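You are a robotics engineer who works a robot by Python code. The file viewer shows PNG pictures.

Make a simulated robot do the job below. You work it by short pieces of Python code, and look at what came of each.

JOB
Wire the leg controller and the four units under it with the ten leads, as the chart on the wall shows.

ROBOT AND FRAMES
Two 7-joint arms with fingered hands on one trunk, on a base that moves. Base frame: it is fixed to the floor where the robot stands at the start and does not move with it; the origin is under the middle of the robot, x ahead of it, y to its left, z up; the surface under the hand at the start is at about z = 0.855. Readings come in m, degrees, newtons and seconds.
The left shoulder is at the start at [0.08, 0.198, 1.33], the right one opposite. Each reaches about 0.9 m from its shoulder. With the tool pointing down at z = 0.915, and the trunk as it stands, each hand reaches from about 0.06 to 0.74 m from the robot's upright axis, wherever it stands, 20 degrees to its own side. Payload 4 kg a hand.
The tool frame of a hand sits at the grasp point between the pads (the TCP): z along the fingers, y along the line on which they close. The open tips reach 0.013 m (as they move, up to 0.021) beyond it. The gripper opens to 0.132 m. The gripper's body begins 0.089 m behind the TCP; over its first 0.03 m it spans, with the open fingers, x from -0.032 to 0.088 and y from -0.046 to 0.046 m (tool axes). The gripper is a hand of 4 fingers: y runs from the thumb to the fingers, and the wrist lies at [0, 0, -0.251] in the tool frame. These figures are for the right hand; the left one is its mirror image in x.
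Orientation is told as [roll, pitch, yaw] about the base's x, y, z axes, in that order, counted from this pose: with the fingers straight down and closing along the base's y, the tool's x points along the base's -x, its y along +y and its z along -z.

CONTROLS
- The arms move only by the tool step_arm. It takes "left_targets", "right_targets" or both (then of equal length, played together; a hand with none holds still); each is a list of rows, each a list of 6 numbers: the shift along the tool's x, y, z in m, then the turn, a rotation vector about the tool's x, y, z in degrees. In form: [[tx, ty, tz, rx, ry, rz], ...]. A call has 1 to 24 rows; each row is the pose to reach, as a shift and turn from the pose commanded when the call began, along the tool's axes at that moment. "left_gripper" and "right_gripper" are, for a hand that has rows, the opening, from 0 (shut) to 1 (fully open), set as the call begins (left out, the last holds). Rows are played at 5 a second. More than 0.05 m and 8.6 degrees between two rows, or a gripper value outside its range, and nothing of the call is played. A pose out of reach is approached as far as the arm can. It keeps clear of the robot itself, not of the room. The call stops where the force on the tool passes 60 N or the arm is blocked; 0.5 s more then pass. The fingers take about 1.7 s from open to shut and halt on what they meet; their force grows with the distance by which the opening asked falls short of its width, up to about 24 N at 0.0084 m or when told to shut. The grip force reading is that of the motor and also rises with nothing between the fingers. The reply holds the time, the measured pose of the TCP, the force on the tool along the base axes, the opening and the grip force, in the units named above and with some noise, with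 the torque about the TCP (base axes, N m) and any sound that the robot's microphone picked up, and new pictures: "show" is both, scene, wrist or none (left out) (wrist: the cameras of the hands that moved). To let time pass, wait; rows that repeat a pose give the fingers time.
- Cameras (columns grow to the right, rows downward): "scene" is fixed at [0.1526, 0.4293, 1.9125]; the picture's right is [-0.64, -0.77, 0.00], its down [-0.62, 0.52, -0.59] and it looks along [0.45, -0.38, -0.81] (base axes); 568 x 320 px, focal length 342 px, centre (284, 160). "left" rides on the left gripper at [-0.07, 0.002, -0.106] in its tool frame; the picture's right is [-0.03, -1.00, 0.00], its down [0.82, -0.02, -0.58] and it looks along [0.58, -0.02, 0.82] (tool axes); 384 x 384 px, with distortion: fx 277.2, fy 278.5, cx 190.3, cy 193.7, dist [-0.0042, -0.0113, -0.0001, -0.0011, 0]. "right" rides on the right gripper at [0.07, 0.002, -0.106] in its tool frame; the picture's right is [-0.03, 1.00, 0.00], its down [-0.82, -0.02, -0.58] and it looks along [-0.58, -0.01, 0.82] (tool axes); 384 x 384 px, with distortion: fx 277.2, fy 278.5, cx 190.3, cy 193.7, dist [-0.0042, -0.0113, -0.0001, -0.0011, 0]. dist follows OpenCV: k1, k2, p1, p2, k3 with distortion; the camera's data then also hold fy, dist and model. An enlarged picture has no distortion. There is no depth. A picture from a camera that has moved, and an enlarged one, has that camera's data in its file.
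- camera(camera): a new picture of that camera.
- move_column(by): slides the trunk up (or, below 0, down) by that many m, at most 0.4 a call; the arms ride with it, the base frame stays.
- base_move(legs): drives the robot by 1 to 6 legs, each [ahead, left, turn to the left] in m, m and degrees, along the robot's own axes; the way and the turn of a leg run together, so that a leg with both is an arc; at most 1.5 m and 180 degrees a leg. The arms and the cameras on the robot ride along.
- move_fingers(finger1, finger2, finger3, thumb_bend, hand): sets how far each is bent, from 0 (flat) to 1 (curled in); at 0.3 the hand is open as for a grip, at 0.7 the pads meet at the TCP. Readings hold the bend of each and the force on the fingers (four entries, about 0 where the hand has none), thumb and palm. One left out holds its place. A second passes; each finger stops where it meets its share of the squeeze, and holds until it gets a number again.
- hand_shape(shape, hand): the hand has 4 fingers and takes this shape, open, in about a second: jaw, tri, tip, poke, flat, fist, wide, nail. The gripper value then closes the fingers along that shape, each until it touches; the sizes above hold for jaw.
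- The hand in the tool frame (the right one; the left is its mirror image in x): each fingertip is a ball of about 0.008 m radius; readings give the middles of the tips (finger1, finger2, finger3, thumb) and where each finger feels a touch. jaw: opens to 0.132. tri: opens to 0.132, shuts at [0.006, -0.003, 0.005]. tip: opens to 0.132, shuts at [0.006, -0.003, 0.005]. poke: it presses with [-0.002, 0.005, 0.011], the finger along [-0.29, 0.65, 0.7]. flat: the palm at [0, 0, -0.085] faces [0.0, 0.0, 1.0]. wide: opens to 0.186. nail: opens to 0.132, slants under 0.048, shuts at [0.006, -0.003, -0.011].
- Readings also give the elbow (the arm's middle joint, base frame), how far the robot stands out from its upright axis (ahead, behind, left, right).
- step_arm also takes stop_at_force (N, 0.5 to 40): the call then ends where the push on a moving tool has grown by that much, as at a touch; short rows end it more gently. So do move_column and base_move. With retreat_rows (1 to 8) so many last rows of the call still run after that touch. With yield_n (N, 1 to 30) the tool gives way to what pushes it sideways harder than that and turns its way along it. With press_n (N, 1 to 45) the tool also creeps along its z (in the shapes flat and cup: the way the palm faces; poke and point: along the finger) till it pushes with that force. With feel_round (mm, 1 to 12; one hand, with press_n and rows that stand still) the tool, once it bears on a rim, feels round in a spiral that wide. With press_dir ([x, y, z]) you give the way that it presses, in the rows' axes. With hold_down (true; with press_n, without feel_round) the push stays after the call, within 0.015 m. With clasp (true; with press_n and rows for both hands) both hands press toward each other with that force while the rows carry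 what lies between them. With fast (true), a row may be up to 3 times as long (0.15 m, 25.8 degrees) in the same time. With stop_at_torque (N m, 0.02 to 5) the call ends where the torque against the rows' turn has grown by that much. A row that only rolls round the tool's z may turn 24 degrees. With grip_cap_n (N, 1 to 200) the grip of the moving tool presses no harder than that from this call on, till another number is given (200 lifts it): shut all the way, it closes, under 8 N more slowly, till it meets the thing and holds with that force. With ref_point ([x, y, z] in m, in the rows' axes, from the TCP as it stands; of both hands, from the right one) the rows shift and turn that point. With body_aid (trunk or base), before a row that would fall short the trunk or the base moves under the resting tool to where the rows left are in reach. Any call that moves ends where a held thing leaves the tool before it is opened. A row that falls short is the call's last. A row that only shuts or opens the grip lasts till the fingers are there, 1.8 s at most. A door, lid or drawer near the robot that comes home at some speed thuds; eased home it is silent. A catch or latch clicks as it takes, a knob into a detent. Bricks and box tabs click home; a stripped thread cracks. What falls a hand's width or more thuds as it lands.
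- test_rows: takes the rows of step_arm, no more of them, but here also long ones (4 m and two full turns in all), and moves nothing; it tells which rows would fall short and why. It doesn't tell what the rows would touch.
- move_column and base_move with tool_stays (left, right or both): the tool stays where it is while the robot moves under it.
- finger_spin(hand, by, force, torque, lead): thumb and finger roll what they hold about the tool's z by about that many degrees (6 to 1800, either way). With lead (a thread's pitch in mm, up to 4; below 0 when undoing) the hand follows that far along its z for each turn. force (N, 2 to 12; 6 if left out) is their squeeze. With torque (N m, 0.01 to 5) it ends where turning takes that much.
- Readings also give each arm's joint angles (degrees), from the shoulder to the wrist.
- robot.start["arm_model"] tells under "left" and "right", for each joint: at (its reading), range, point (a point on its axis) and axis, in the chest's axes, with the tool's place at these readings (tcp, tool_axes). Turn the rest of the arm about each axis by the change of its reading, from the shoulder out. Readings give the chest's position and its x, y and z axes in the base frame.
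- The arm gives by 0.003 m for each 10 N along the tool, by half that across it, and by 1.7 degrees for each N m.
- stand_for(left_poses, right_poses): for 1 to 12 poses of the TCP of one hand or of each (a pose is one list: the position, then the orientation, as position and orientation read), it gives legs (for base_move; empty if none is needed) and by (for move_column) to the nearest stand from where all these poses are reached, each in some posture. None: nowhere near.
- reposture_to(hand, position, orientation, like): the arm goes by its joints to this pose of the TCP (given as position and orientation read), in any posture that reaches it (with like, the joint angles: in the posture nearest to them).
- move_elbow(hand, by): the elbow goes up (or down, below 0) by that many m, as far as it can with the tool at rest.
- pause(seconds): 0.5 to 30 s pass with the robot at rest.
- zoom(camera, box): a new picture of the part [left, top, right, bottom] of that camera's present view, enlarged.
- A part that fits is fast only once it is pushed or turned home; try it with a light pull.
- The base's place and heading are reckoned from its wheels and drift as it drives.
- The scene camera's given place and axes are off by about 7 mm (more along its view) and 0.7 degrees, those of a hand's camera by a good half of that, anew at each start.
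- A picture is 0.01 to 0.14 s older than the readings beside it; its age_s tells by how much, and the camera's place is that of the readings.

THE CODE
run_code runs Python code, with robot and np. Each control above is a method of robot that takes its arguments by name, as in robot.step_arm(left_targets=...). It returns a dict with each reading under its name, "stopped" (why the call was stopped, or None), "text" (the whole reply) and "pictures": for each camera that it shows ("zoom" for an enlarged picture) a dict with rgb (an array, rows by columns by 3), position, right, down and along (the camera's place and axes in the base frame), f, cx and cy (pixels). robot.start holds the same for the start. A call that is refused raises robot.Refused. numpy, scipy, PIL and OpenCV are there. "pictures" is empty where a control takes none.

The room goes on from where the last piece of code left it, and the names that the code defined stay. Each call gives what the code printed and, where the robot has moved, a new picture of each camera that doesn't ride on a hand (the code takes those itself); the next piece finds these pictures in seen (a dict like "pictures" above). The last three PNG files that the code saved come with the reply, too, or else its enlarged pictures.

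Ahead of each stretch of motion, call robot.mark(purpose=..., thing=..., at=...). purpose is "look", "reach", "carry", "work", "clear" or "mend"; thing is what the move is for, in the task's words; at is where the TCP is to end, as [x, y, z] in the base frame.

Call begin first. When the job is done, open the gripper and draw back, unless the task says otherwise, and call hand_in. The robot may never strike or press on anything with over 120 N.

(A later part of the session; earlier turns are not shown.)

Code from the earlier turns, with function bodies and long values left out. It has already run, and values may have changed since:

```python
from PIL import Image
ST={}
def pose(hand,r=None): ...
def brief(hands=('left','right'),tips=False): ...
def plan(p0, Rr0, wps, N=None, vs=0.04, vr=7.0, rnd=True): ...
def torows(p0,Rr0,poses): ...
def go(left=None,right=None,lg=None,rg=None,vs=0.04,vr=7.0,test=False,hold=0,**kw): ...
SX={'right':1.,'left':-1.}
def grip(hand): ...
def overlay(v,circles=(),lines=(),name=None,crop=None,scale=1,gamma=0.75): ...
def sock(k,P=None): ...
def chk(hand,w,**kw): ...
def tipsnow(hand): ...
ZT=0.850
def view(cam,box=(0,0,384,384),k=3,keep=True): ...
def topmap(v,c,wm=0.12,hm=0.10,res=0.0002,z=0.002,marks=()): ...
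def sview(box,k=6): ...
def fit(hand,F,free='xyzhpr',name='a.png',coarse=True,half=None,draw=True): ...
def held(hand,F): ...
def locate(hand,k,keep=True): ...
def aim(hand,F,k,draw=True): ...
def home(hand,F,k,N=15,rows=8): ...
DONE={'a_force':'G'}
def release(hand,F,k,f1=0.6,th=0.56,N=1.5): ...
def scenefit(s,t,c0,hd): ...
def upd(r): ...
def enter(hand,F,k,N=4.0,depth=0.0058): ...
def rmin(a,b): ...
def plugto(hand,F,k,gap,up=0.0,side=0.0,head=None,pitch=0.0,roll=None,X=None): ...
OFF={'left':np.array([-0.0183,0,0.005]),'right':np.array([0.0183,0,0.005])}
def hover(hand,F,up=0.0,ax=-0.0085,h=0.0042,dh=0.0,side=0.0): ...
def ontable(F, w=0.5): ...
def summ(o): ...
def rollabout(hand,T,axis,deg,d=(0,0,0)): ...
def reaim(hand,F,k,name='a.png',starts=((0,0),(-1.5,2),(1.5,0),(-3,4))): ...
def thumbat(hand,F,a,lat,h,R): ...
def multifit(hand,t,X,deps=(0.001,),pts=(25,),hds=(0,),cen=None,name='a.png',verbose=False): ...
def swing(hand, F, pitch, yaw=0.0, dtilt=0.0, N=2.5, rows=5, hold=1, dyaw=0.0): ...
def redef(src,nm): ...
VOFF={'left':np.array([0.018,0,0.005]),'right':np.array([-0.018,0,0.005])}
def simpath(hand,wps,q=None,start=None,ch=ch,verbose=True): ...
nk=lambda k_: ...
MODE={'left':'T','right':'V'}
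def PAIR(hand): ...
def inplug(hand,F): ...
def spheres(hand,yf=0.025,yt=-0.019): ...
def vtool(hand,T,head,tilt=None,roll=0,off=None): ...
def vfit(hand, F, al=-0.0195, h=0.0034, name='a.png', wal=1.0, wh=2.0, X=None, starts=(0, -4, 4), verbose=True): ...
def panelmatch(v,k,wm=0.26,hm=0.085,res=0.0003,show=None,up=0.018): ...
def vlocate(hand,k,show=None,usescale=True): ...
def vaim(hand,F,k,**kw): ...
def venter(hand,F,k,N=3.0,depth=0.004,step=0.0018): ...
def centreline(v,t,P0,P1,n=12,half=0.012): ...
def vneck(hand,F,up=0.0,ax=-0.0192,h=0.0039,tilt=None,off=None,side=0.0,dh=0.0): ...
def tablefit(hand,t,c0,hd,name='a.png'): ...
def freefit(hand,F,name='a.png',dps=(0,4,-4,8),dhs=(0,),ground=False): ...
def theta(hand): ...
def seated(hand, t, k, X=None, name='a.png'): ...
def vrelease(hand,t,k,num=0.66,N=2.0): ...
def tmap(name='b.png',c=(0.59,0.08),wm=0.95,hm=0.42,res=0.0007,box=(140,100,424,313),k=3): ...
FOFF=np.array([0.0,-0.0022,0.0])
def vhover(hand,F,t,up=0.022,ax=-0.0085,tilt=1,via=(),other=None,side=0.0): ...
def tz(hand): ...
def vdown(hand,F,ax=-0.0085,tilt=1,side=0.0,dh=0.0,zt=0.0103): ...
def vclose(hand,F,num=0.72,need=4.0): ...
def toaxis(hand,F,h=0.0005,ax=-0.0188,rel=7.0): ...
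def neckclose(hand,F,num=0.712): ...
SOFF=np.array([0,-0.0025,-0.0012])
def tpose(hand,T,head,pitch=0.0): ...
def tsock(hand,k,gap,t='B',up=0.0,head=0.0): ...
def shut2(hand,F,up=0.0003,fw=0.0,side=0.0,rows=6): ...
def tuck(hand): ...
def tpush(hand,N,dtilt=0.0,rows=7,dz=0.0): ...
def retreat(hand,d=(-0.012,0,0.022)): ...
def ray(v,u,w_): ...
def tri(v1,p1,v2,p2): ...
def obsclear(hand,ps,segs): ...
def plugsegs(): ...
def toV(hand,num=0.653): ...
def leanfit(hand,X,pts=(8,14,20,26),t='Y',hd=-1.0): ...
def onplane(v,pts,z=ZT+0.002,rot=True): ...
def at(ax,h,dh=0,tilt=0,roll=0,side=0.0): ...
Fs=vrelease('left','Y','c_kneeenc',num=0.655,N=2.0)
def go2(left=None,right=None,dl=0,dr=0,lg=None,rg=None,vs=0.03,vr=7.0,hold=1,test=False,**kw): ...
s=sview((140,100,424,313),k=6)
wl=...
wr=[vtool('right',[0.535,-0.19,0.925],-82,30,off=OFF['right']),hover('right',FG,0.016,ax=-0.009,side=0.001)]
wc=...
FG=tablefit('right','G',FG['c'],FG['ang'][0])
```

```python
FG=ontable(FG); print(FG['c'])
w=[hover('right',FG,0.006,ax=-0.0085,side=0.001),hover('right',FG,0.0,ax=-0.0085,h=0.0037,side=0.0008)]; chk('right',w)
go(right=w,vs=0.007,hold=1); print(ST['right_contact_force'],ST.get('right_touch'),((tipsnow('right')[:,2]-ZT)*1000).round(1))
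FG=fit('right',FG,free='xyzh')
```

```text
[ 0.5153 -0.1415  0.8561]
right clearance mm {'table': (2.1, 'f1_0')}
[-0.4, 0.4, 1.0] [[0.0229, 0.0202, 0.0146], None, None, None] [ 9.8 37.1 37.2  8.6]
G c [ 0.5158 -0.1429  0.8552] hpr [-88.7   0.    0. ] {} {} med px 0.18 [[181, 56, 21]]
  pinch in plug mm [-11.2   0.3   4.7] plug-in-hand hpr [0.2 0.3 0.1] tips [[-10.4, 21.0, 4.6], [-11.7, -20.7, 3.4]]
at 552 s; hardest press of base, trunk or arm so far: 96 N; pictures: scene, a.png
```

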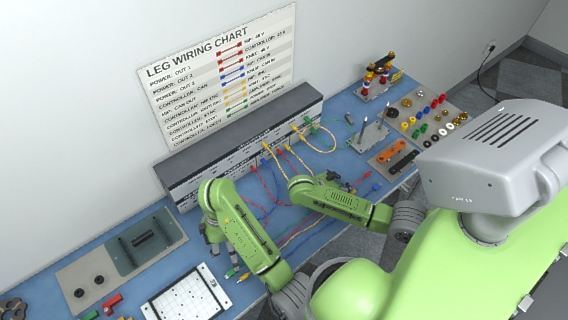

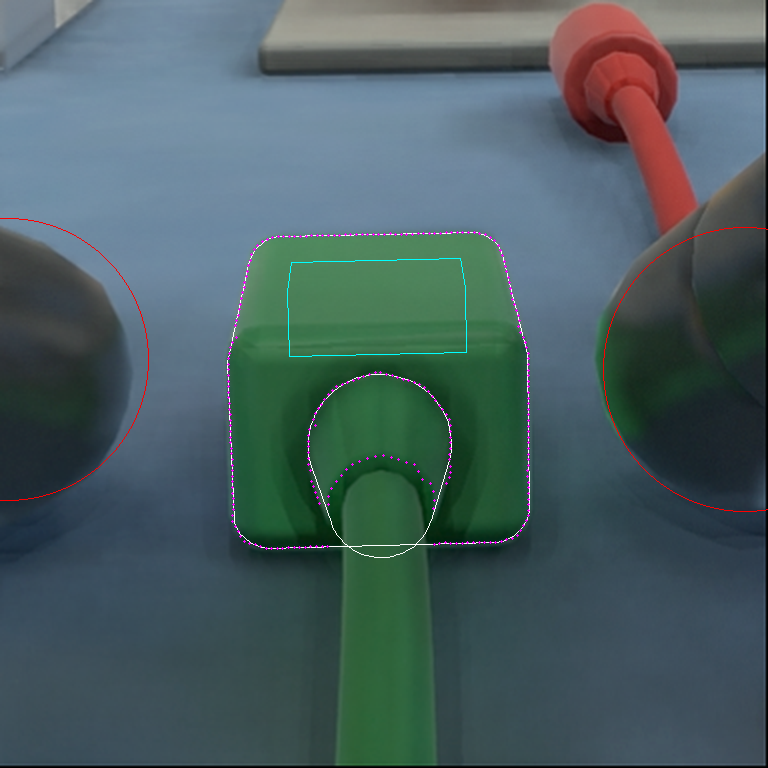

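```python
FG=shut2('right',FG,up=0.0002,fw=0.0015)
```

```text
t 553.6 stopped: None
  right [ 0.5169 -0.1411  0.8764] [-0.2, -49.7, -88.7] F [-0.3, 0.4, 1.9] open 0.0093 grip 10.9 ff [18.9, 0.1, 0.0, 0.0, 17.6, 0.0] q [ -28.  -30.   82.   40.   11. -145.   75.]
    tips [[0.018, 0.0132, 0.005], [-0.0177, 0.0047, 0.0044], [-0.0178, -0.0045, 0.0039], [0.0187, -0.0131, 0.0038]] [0.67, 0.72, 0.72, 0.66]
   ["right joints allow a turn about the tool's z of: [90.0, -250.0]", 'hardest press of base, trunk or arm so far: 96 N', 'stops so far: 1']
[[0.0186, 0.0093, 0.0049], None, None, [0.0192, -0.0086, 0.0051]]
G c [ 0.5175 -0.1434  0.8552] hpr [-88.8  -0.    0.1] {} {} med px 0.25 [[140, 50, 18]]
  pinch in plug mm [-10.1  -0.6   4.2] plug-in-hand hpr [0.1 0.3 0.2] tips [[-10.1, 12.6, 4.1], [-11.5, -13.7, 4.5]]
at 554 s; hardest press of base, trunk or arm so far: 96 N; pictures: scene, a.png
```

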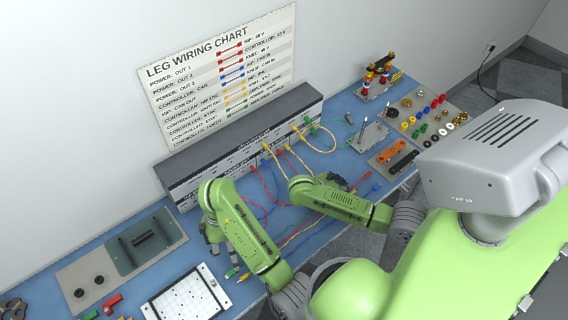

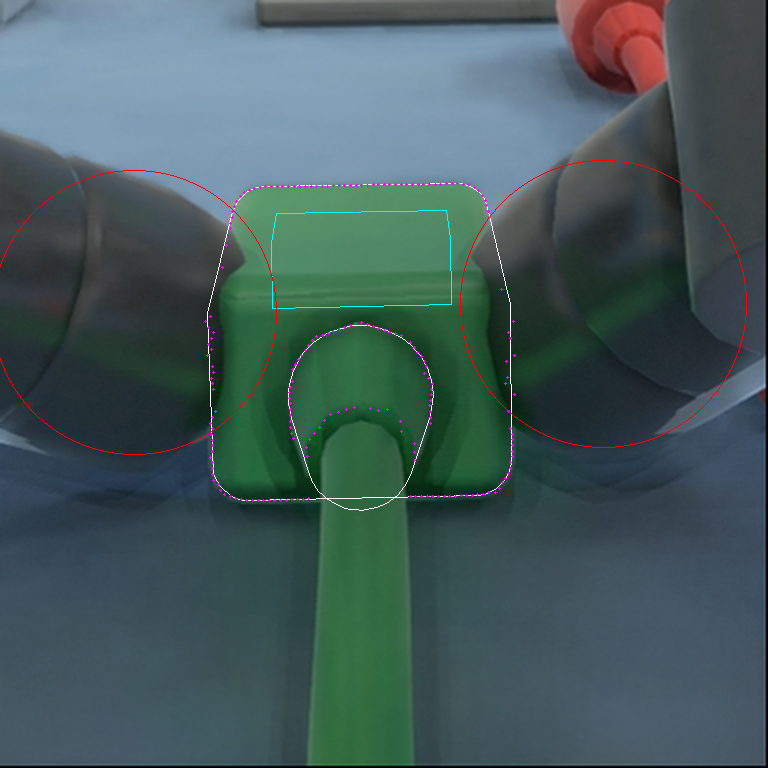

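```python
robot.mark(purpose='carry',thing='green plug to POWER STOP',at=tsock('right','p_stop',0.003,t='G')[0].tolist())
P=grip('right')[0]
wc=[tpose('right',P+[0.002,0.002,0.02],-86),tpose('right',[0.545,-0.12,0.915],-68),tpose('right',[0.60,-0.07,0.975],-40)]
go(right=wc,test=True)
go(right=wc,vs=0.02,vr=6); brief(('right',),tips=True); print(ST.get('right_touch'),ST['right_elbow'])
FG=fit('right',held('right',FG),coarse=False)
```

```text
8 rows: every row is in reach
right fingertips at the last pose, as now bent (base frame): [[0.607, -0.061, 0.976], [0.619, -0.081, 1.004], [0.612, -0.089, 1.004], [0.589, -0.08, 0.976]]
t 555.9 stopped: None
  right [ 0.6052 -0.0749  0.9937] [0.3, -50.4, -40.2] F [-0.1, -0.3, -0.1] open 0.0086 grip 11.1 ff [9.9, 0.1, 0.0, 0.1, 9.8, 0.1] q [ -32.  -41.   86.   69.  -10. -113.    8.]
    tips [[0.018, 0.0132, 0.005], [-0.0177, 0.0047, 0.0044], [-0.0178, -0.0045, 0.0039], [0.019, -0.0141, 0.0049]] [0.67, 0.71, 0.71, 0.66]
   ["right joints allow a turn about the tool's z of: [160.0, -180.0]", 'hardest press of base, trunk or arm so far: 96 N', 'stops so far: 1']
[[0.0184, 0.0085, 0.005], None, None, [0.0187, -0.0089, 0.0052]] [0.2066, -0.1076, 1.0633]
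G c [ 0.607  -0.076   0.9725] hpr [-39.7   1.6   0.2] {} {} med px 0.40 [[127, 56, 20]]
  pinch in plug mm [-9.6 -0.2  4.5] plug-in-hand hpr [0.2 1.2 0. ] tips [[-9.6, 13.0, 4.4], [-10.4, -14.3, 3.8]]
at 556 s; hardest press of base, trunk or arm so far: 96 N; pictures: scene, a.png
```

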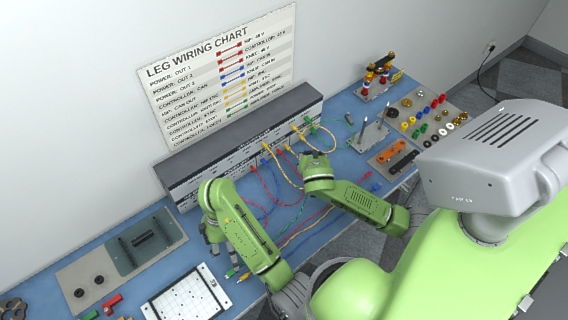

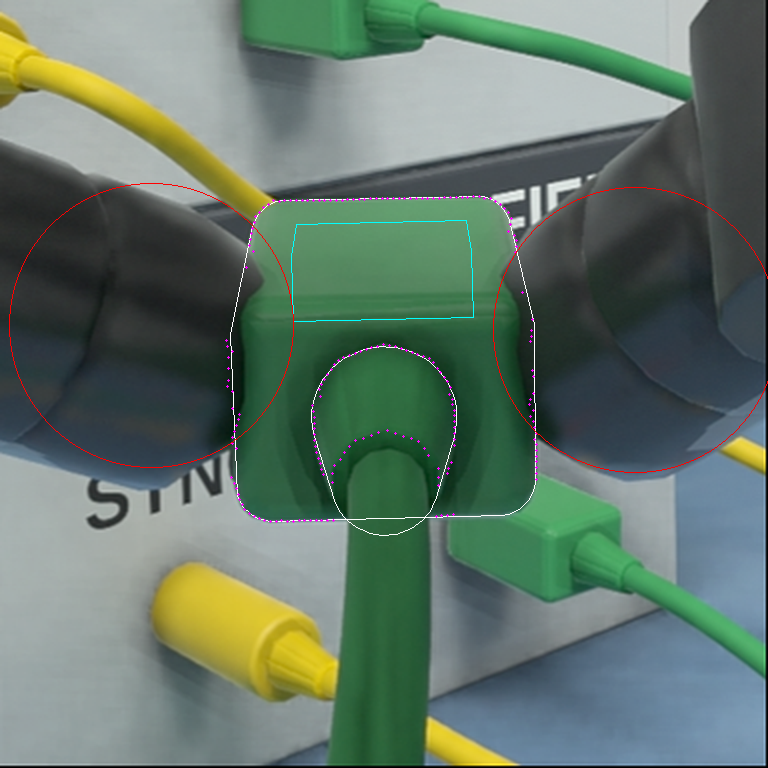

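```python
upd(robot.move_fingers(finger3=0.40,finger2=1.0,hand='right'))
wc=[tpose('right',[0.64,0.0,0.99],-22),tpose('right',[0.672,0.075,0.975],-7)]
go(right=wc,vs=0.02,vr=6); brief(('right',),tips=True)
tuck('right'); FG=fit('right',held('right',FG),coarse=False,draw=False)
wr=[plugto('right',FG,'p_stop',0.034,up=0.040,side=-0.004,X=sock('p_stop')+SOFF)]; chk('right',wr)
go(right=wr,vs=0.02,vr=5,hold=1); brief(('right',)); print(ST['right_elbow'],ST['left_elbow'])
XR,vr_=locate('right','p_stop'); overlay(vr_,[(XR,0.002,'red')],scale=1.2,name='a.png')
s=tmap('b.png',k=6,res=0.0006,wm=0.8,hm=0.42,c=(0.59,0.05))
```

```text
t 559.4 stopped: None
  right [0.6802 0.0743 0.9923] [-0.1, -49.5, -7.3] F [0.3, -0.4, -0.5] open 0.0124 grip 10.2 ff [10.1, 0.0, 0.0, 0.1, 10.1, 0.0] q [-36. -24.  79.  59.  -6. -90. -23.]
    tips [[0.018, 0.0132, 0.005], [-0.0177, -0.0191, -0.0128], [-0.0178, -0.0411, 0.0088], [0.019, -0.0141, 0.0049]] [0.67, 0.85, 0.49, 0.66]
   ["right joints allow a turn about the tool's z of: [190.0, -150.0]", 'hardest press of base, trunk or arm so far: 96 N', 'stops so far: 1']
right [0.67, 0.91, 0.4, 0.66] [10.1, 0.0, 0.0, 0.1, 10.2, 0.0]
right [0.67, 0.97, 0.4, 0.39] [9.9, 0.0, 0.1, 0.0, 10.0, 0.0]
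right [0.67, 1.0, 0.69, 0.37] [10.1, 0.0, 0.1, 0.0, 10.2, 0.0]
right [0.67, 0.99, 0.83, 0.37] [10.4, 0.1, 0.0, 0.0, 10.6, 0.0]
[[0.018, 0.0132, 0.005], [-0.0184, -0.0187, -0.0444], [-0.0177, 0.0104, -0.0136], [0.0187, -0.0151, 0.0043]]
G c [0.6822 0.0738 0.9712] hpr [-8.   0.9 -0.9] {} {} med px 0.33 [[156, 50, 21]]
  pinch in plug mm [-9.7  0.2  4.1] plug-in-hand hpr [-0.6  1.4 -0.8] tips [[-9.9, 13.4, 4.3], [-10.6, -14.9, 3.8]]
right clearance mm {}
t 565.2 stopped: None
  right [0.7169 0.0911 0.9389] [1.4, -48.5, -0.5] F [-0.4, 0.0, 0.7] open 0.0123 grip 10.6 ff [10.5, 0.0, 0.1, 0.0, 10.6, 0.1] q [-32. -17.  71.  53.  -4. -76. -35.]
   ["right joints allow a turn about the tool's z of: [200.0, -130.0]", 'hardest press of base, trunk or arm so far: 96 N', 'stops so far: 1']
[0.2706, -0.0719, 1.0564] [0.2737, 0.2705, 1.0951]
  p_stop offset [2.38 0.93] matched to scene 0.95 {'c_48': [2.6, 0.75], 'p_2': [2.6, 0.83]}
at 565 s; hardest press of base, trunk or arm so far: 96 N; pictures: scene, a.png, b.png
```

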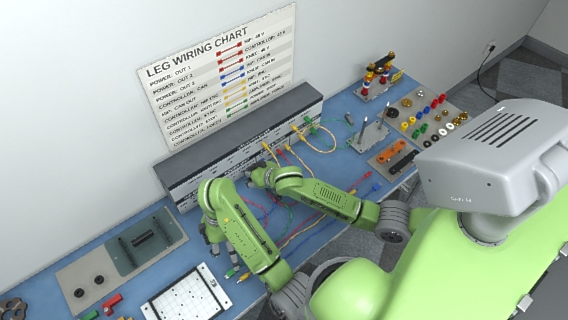

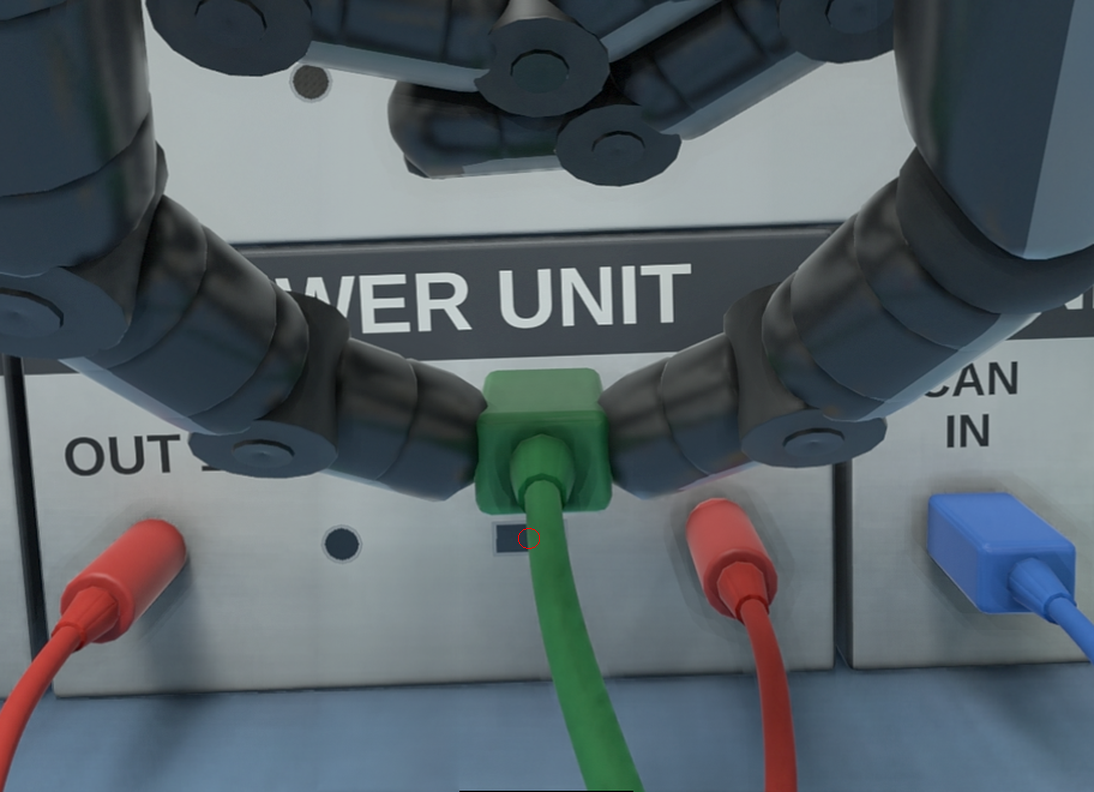

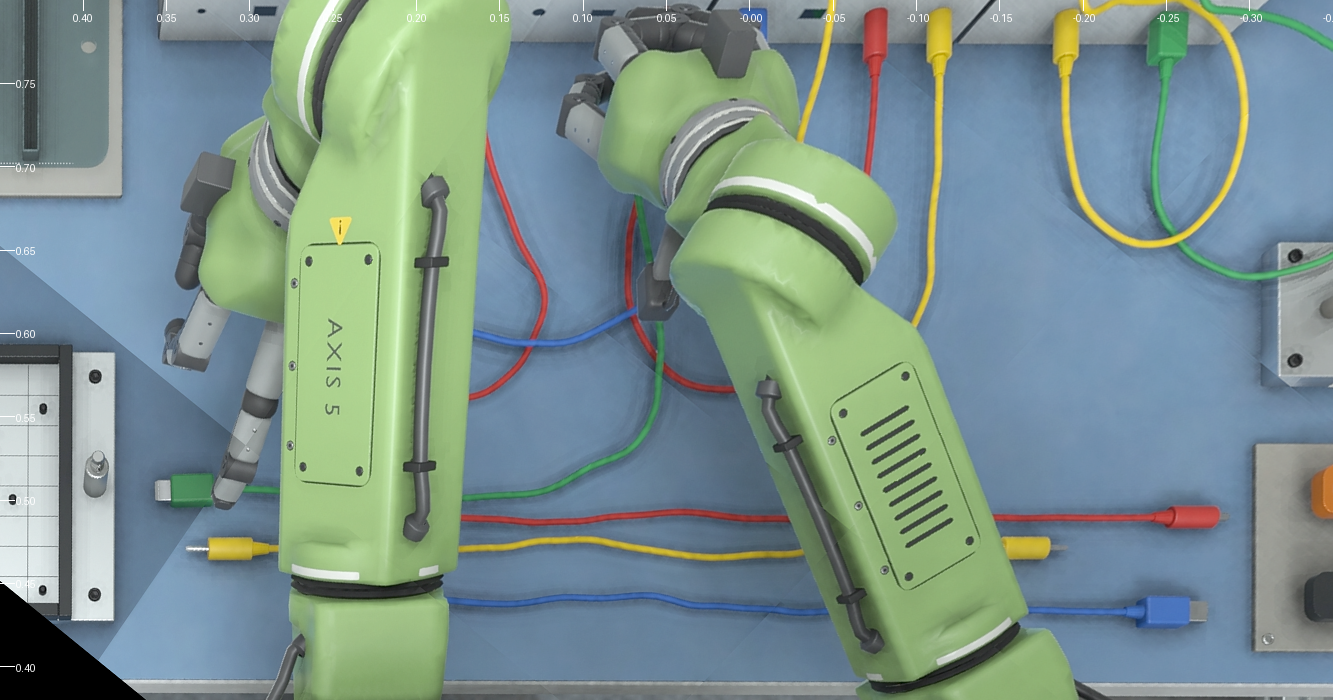

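```python
FG=fit('right',held('right',FG),coarse=False,draw=False)
wr=[plugto('right',FG,'p_stop',0.012,up=0.007,X=XR),plugto('right',FG,'p_stop',0.003,X=XR)]; chk('right',wr)
go(right=wr,vs=0.010,vr=3,hold=2); brief(('right',)); print(ST.get('right_touch'))
FG=aim('right',FG,'p_stop')
```

```text
G c [0.7179 0.0912 0.9181] hpr [ 0.  -0.3  0.2] {} {} med px 0.28 [[154, 50, 20]]
  pinch in plug mm [-9.2  0.1  3.9] plug-in-hand hpr [-0.5  1.2 -0.7] tips [[-9.3, 13.3, 4.1], [-10.1, -15.0, 3.7]]
right clearance mm {'panel': (16.5, 'f3_0'), 'table': (25.7, 'f1_0')}
t 566.9 stopped: None
  right [0.7496 0.0972 0.9011] [1.0, -48.9, -0.2] F [0.4, -0.4, 0.4] open 0.0123 grip 10.5 ff [10.5, 0.1, 0.0, 0.0, 10.5, 0.0] q [-30.  -8.  62.  46.  -7. -67. -36.]
   ["right joints allow a turn about the tool's z of: [200.0, -130.0]", 'hardest press of base, trunk or arm so far: 96 N', 'stops so far: 1']
[[0.0176, 0.0084, 0.0041], None, None, [0.0193, -0.0093, 0.0058]]
G c [0.751  0.0972 0.8803] hpr [ 0.1 -0.  -0.1] {} {} med px 0.34 [[155, 52, 21]]
  pinch in plug mm [-9.5  0.1  4. ] plug-in-hand hpr [-0.5  1.1 -0.7] tips [[-9.6, 13.3, 4.2], [-10.3, -15.0, 3.7]]
  p_stop offset [1.3  0.34] matched to scene 0.86 {}
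  tip rel. socket (in, left, up) mm [-1.73  0.42  0.16] plug hpr [ 0.3 -0.  -0.1]
at 567 s; hardest press of base, trunk or arm so far: 96 N; pictures: scene, a.png
```

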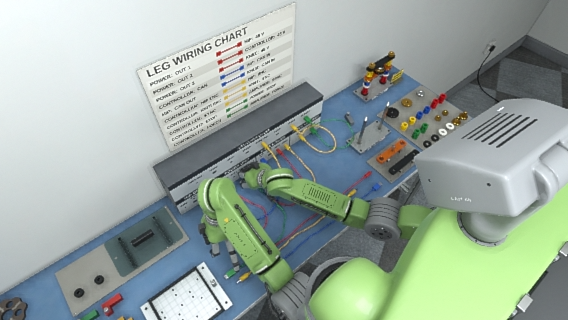

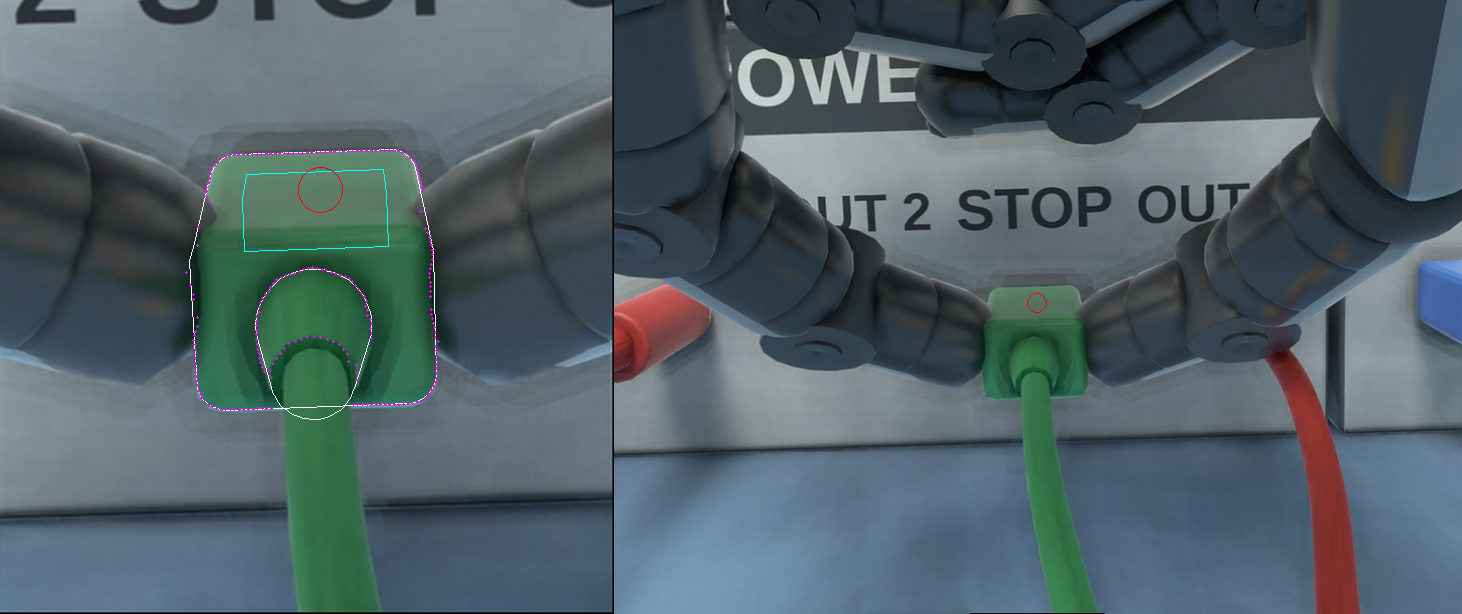

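```python
FG['e']=np.array([-0.002,0.0003,-0.0001])
FG=enter('right',FG,'p_stop',N=4,depth=0.0058); print(ST.get('right_touch'))
```

```text
enter: moved [6.  0.9 0. ] F [-3.0, 0.0, 0.2] ff [10.8, 0.1, 0.0, 0.0, 11.2, 0.1] []  of 4
G c [0.7565 0.0982 0.8803] hpr [-0.2 -0.6 -0. ] {} {} med px 0.25 [[154, 52, 21]]
  pinch in plug mm [-9.   0.   3.9] plug-in-hand hpr [-0.8  0.7 -0.7] tips [[-9.2, 13.2, 4.1], [-9.6, -14.1, 3.1]]
  p_stop offset [0.51 0.41] matched to scene 0.87 {}
  tip rel. socket (in, left, up) mm [3.71 0.51 0.  ] plug hpr [ 0.1 -0.6 -0. ]
[[0.0183, 0.008, 0.0039], None, None, [0.0193, -0.0086, 0.0053]]
at 568 s; hardest press of base, trunk or arm so far: 96 N; pictures: scene, a.png
```

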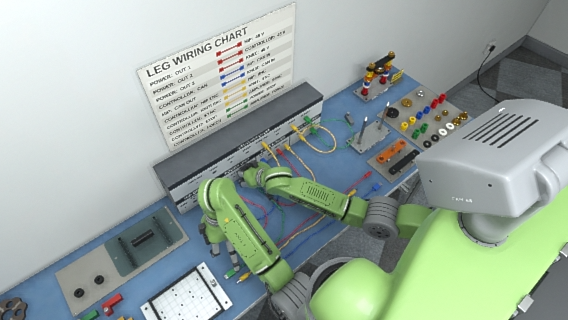

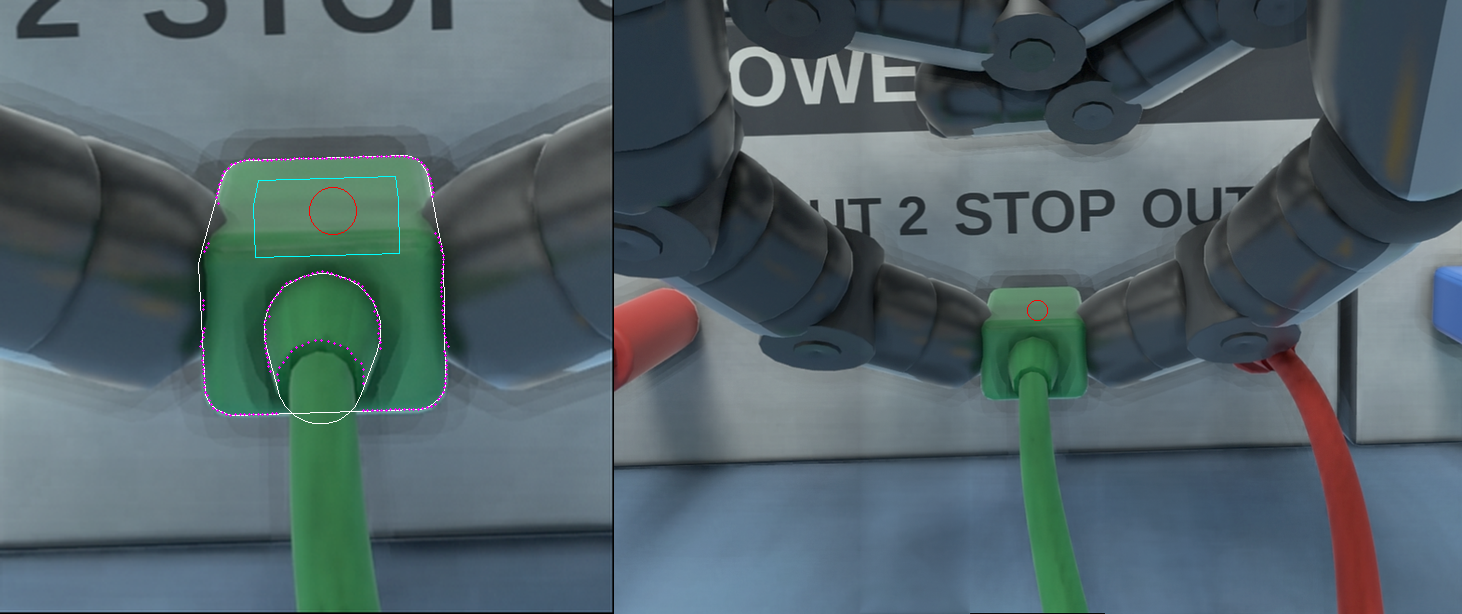

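```python
FG=home('right',FG,'p_stop',N=16,rows=10); print(ST.get('right_touch'),ST['right_fingertips'])
```

```text
home: moved [ 7.7 -1.3  0.1] F [-11.1, -0.5, 0.6] ff [11.9, 0.1, 0.0, 0.0, 14.0, 0.1] ['heard: snap'] None
G c [0.7623 0.097  0.8806] hpr [-1.8 -1.7  0.5] {} {} med px 0.31 [[170, 56, 20]]
  pinch in plug mm [-7.4 -0.3  3.6] plug-in-hand hpr [-2.4 -0.   0. ] tips [[-8.3, 12.4, 3.8], [-7.6, -14.4, 3.0]]
  p_stop offset [1.69 0.43] matched to scene 0.88 {}
  tip rel. socket (in, left, up) mm [ 9.56 -0.1  -0.05] plug hpr [-1.5 -1.7  0.5]
[[0.0194, 0.0085, 0.0044], None, None, [0.0194, -0.0084, 0.0056]] [[0.0181, 0.0127, 0.0045], [-0.0184, -0.0187, -0.0444], [-0.018, 0.0113, -0.0151], [0.019, -0.0141, 0.0048]]
at 570 s; hardest press of base, trunk or arm so far: 96 N; pictures: scene, a.png
```

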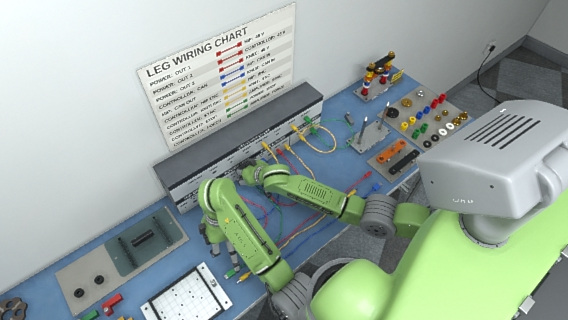

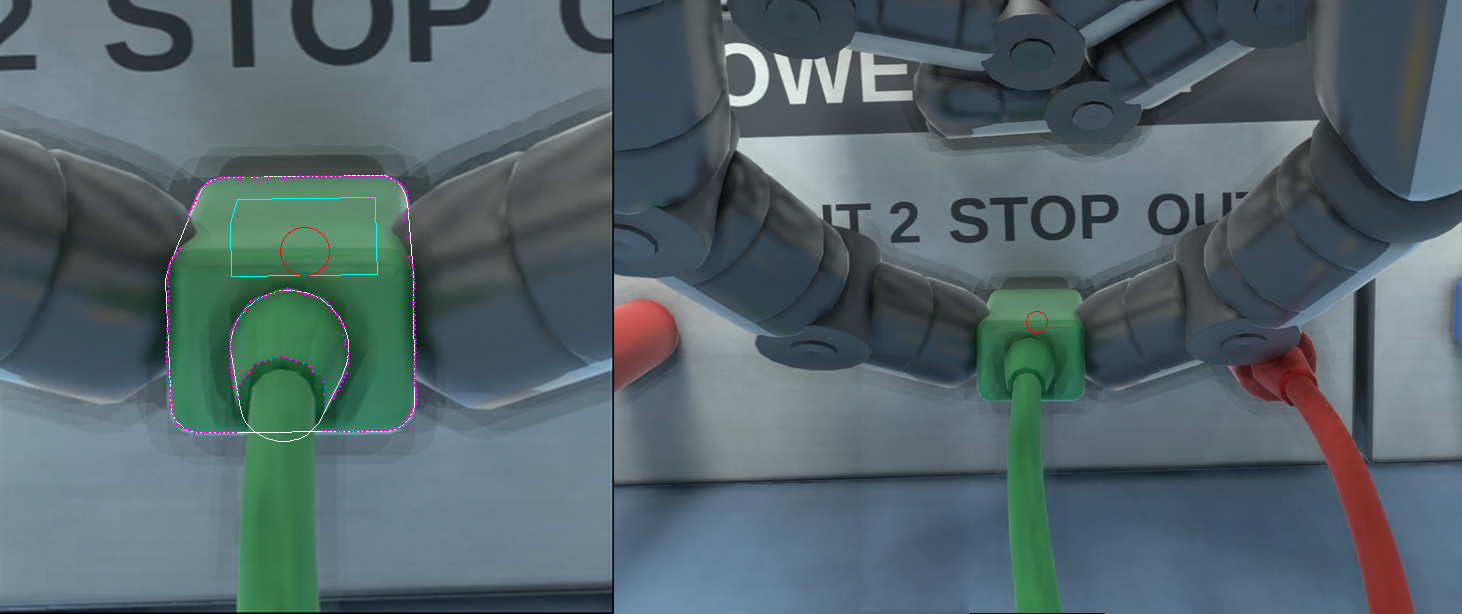

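```python
FG=release('right',FG,'p_stop',f1=0.61,th=0.60,N=2.0); print(ST.get('right_touch'))
s=sview((140,100,424,313),k=6); Image.fromarray(topmap(s,(0.52,0.2),wm=0.36,hm=0.2,res=0.0003)).save('b.png')
vL=view('left',(0,0,384,384),k=3,keep=False); overlay(vL,name='a.png')
```

```text
pull: moved mm [-1.9  0.3 -0.3] F [4.6, -0.8, -0.8] mean [-0.71, -0.41, -0.45] [] None
G c [0.7634 0.0974 0.8798] hpr [-0.8 -1.1  0.2] {} {} med px 0.24 [[150, 50, 21]]
  pinch in plug mm [-10.1  -0.3   4. ] plug-in-hand hpr [-1.4 -0.2 -0.5] tips [[-10.4, 12.6, 4.2], [-10.5, -14.4, 3.3]]
  p_stop offset [1.09 0.95] matched to scene 0.87 {}
  tip rel. socket (in, left, up) mm [10.67  0.17 -0.14] plug hpr [-0.6 -1.1  0.2]
t 572.9 stopped: None
  right [0.7587 0.0988 0.9026] [1.1, -49.0, -0.3] F [-0.1, 2.1, 3.4] open 0.0386 grip 1.3 ff [0.0, 0.0, 0.0, 0.0, 3.7, 0.1] q [-30.  -6.  61.  44.  -7. -67. -37.]
    tips [[0.0181, 0.0234, 0.0038], [-0.0178, -0.0187, -0.0452], [-0.0181, 0.0105, -0.0166], [0.018, -0.0302, 0.0014]] [0.61, 1.0, 0.84, 0.41]
   ['hardest press of base, trunk or arm so far: 96 N', 'stops so far: 1']
[None, None, None, [0.0218, -0.0384, 0.0021]]
at 573 s; hardest press of base, trunk or arm so far: 96 N; pictures: scene, b.png, a.png
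```

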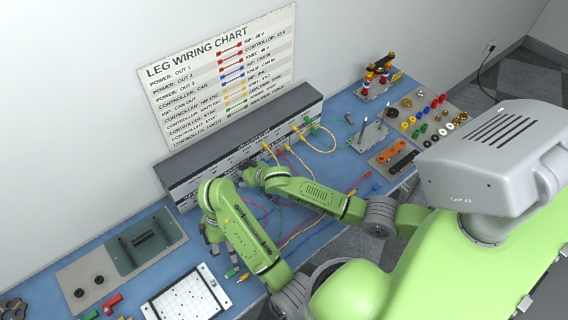

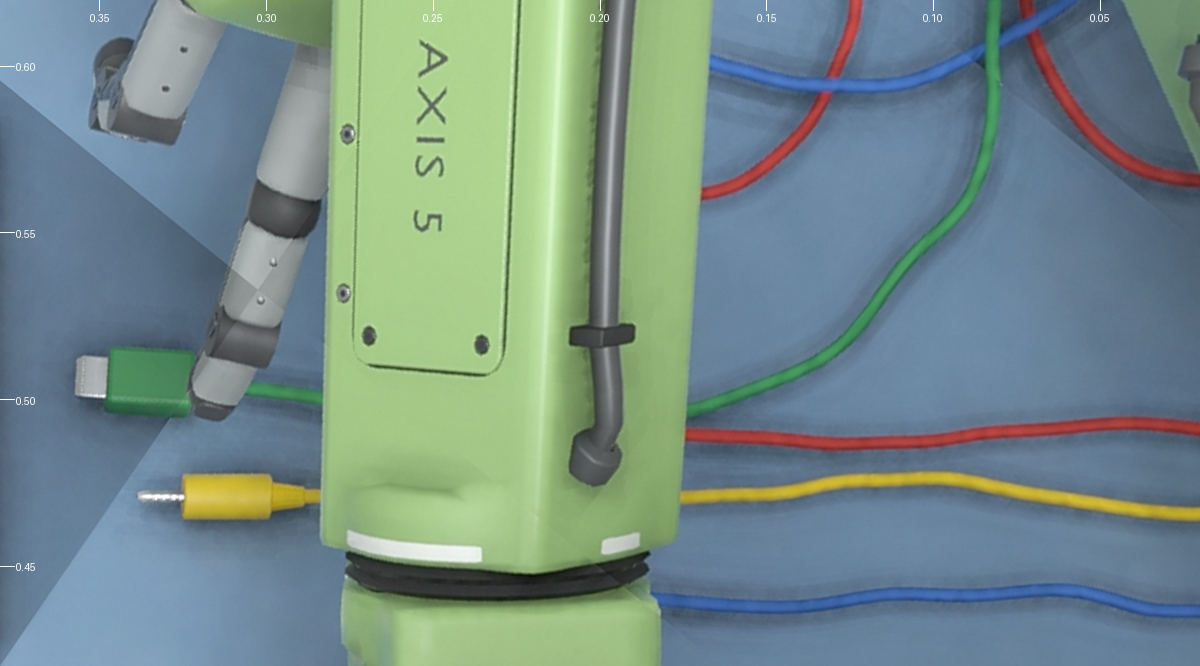

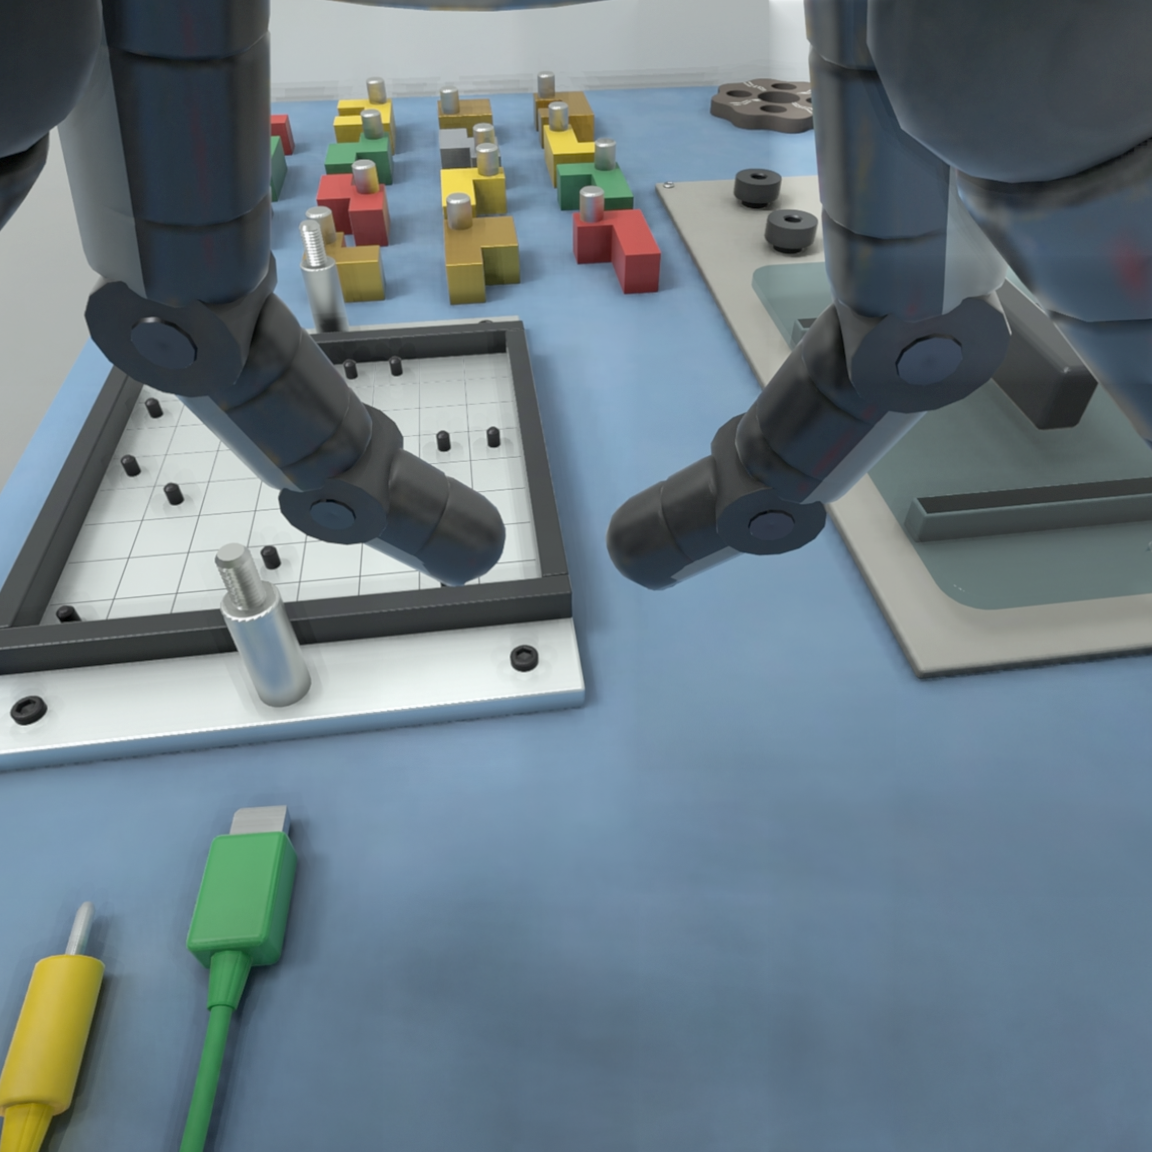

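```python
FR=scenefit(s,'R',(0.489,-0.261),-90)
wr=[retreat('right',(-0.003,0.003,0.013)),retreat('right',(-0.03,0.003,0.05)),vtool('right',[0.645,0.05,0.99],-12,45,off=OFF['right']),vtool('right',[0.585,-0.08,0.975],-45,32,off=OFF['right']),vtool('right',[0.52,-0.205,0.925],-80,18,off=OFF['right'])]
chk('right',wr); go(right=wr,test=True)
wh=[vneck('right',dict(FR,c=FR['c']+FOFF),up=0.02,ax=-0.0085,tilt=4,off=VOFF['right']),vneck('right',dict(FR,c=FR['c']+FOFF),up=0.0,ax=-0.0085,tilt=2,off=VOFF['right'])]
go(right=wr+wh,test=True); simpath('right',list(zip('a b c d e hov down'.split(),wr+wh)))
```

```text
R c [ 0.4885 -0.2619  0.8565] head/pitch/roll [-90.   0.   0.] {} med px 0.27 [155]
right clearance mm {'panel': (7.6, 'f3_0')}
15 rows: every row is in reach
right fingertips at the last pose, as now bent (base frame): [[0.543, -0.202, 0.925], [0.504, -0.228, 0.983], [0.535, -0.232, 0.956], [0.49, -0.211, 0.928]]
18 rows: every row is in reach
right fingertips at the last pose, as now bent (base frame): [[0.512, -0.221, 0.859], [0.469, -0.255, 0.909], [0.499, -0.256, 0.881], [0.458, -0.221, 0.862]]
  a          [-37.   6.  53.  37. -13. -67. -26.] err 0.0 maxstep 12 elbow [ 0.32 -0.09  1.09]
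  b          [-39.  -1.  61.  42. -10. -75. -26.] err 0.0 maxstep 3 elbow [ 0.3  -0.1   1.09]
  c          [ -43.  -16.   77.   51.   -4. -102.   -9.] err 0.0 maxstep 4 elbow [ 0.27 -0.12  1.1 ]
  d          [ -32.  -29.   92.   50.   15. -129.   24.] err 0.0 maxstep 4 elbow [ 0.25 -0.15  1.12]
  e          [  -9.  -43.   93.   60.   35. -140.   47.] err 0.0 maxstep 4 elbow [ 0.21 -0.19  1.1 ]
  hov        [   4.  -50.   90.   65.   44. -131.   43.] err 0.0 maxstep 4 elbow [ 0.18 -0.2   1.09]
  down       [   6.  -49.   86.   64.   44. -128.   40.] err 0.0 maxstep 3 elbow [ 0.18 -0.2   1.09]
at 573 s; hardest press of base, trunk or arm so far: 96 N; pictures: scene
```

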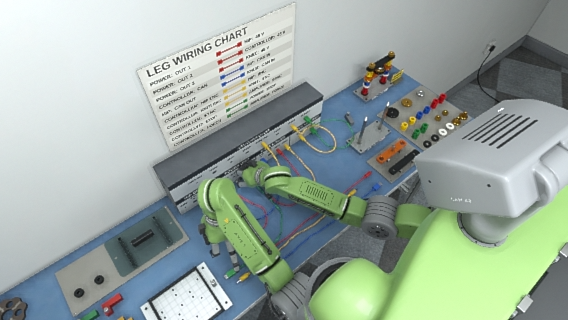

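```python
robot.mark(purpose='clear',thing='green plug in POWER STOP',at=wr[1][0].tolist())
go2(right=wr[:2],vs=0.015,hold=0); print(ST['right_contact_force'],ST['right_finger forces'])
robot.mark(purpose='reach',thing='red lead, right plug',at=wh[1][0].tolist())
go2(right=wr[2:],vs=0.035,vr=8,hold=0); brief(('right',))
toV('right')
FR=vhover('right',FR,'R',up=0.02,tilt=3)
s=tmap('b.png',k=6,res=0.0006,wm=0.8,hm=0.42,c=(0.59,0.05))
```

```text
[0.5, 0.1, -0.6] [0.0, 0.0, 0.1, 0.0, 0.0, 0.0]
t 577.3 stopped: None
  right [ 0.5215 -0.2214  0.9356] [-0.1, -18.0, -80.0] F [0.0, -0.6, -0.2] open 0.0477 grip 0.1 ff [0.1, 0.1, 0.0, 0.0, 0.1, 0.0] q [   3.  -45.   96.   62.   34. -138.   34.]
   ["right joints allow a turn about the tool's z of: [130.0, -220.0]", 'hardest press of base, trunk or arm so far: 96 N', 'stops so far: 1']
[0.06, 0.07, 0.06, 0.0] [[0.0171, 0.0984, -0.0081], [-0.0184, 0.0984, -0.0088], [-0.0178, -0.099, -0.0105], [0.0177, -0.1004, -0.014]]
[0.02, 0.42, 0.42, 0.0] [[0.0178, 0.1012, -0.013], [-0.0183, 0.0515, 0.01], [-0.0179, -0.0527, 0.0114], [0.0177, -0.1008, -0.014]]
right clearance mm {'table': (16.0, 'f3_0')}
STOPPED stopped in row 2 (right hand): the arm was blocked (arm near the robot's body); the commanded pose is now the measured one
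t 580.7 stopped: stopped in row 2 (right hand): the arm was blocked (arm near the robot's body); the commanded pose is now the measured one
  right [ 0.5184 -0.2225  0.9306] [-0.1, -16.3, -81.4] F [-0.2, -1.5, -0.3] open 0.1879 grip 0.0 ff [0.0, 0.0, 0.0, 0.0, 0.0, 0.0] q [   4.  -45.   96.   61.   36. -138.   34.]
    tips [[0.0178, 0.1012, -0.013], [-0.0179, 0.0198, 0.008], [-0.0186, -0.0212, 0.0083], [0.0177, -0.1008, -0.014]] [0.02, 0.62, 0.61, 0.0]
   ["right joints allow a turn about the tool's z of: [130.0, -220.0]", 'hardest press of base, trunk or arm so far: 96 N', 'stops so far: 2', "stopped in row 2 (right hand): the arm was blocked (arm near the robot's body); the commanded pose is now the measured one"]
R [ 0.4891 -0.2647  0.8564] head -90.0 [[174, 68, 19]] px 0.18 tips [[-25.9, 51.8, 71.5], [-19.1, 11.4, 71.5]]
at 581 s; hardest press of base, trunk or arm so far: 96 N; pictures: scene, a.png, b.png
```

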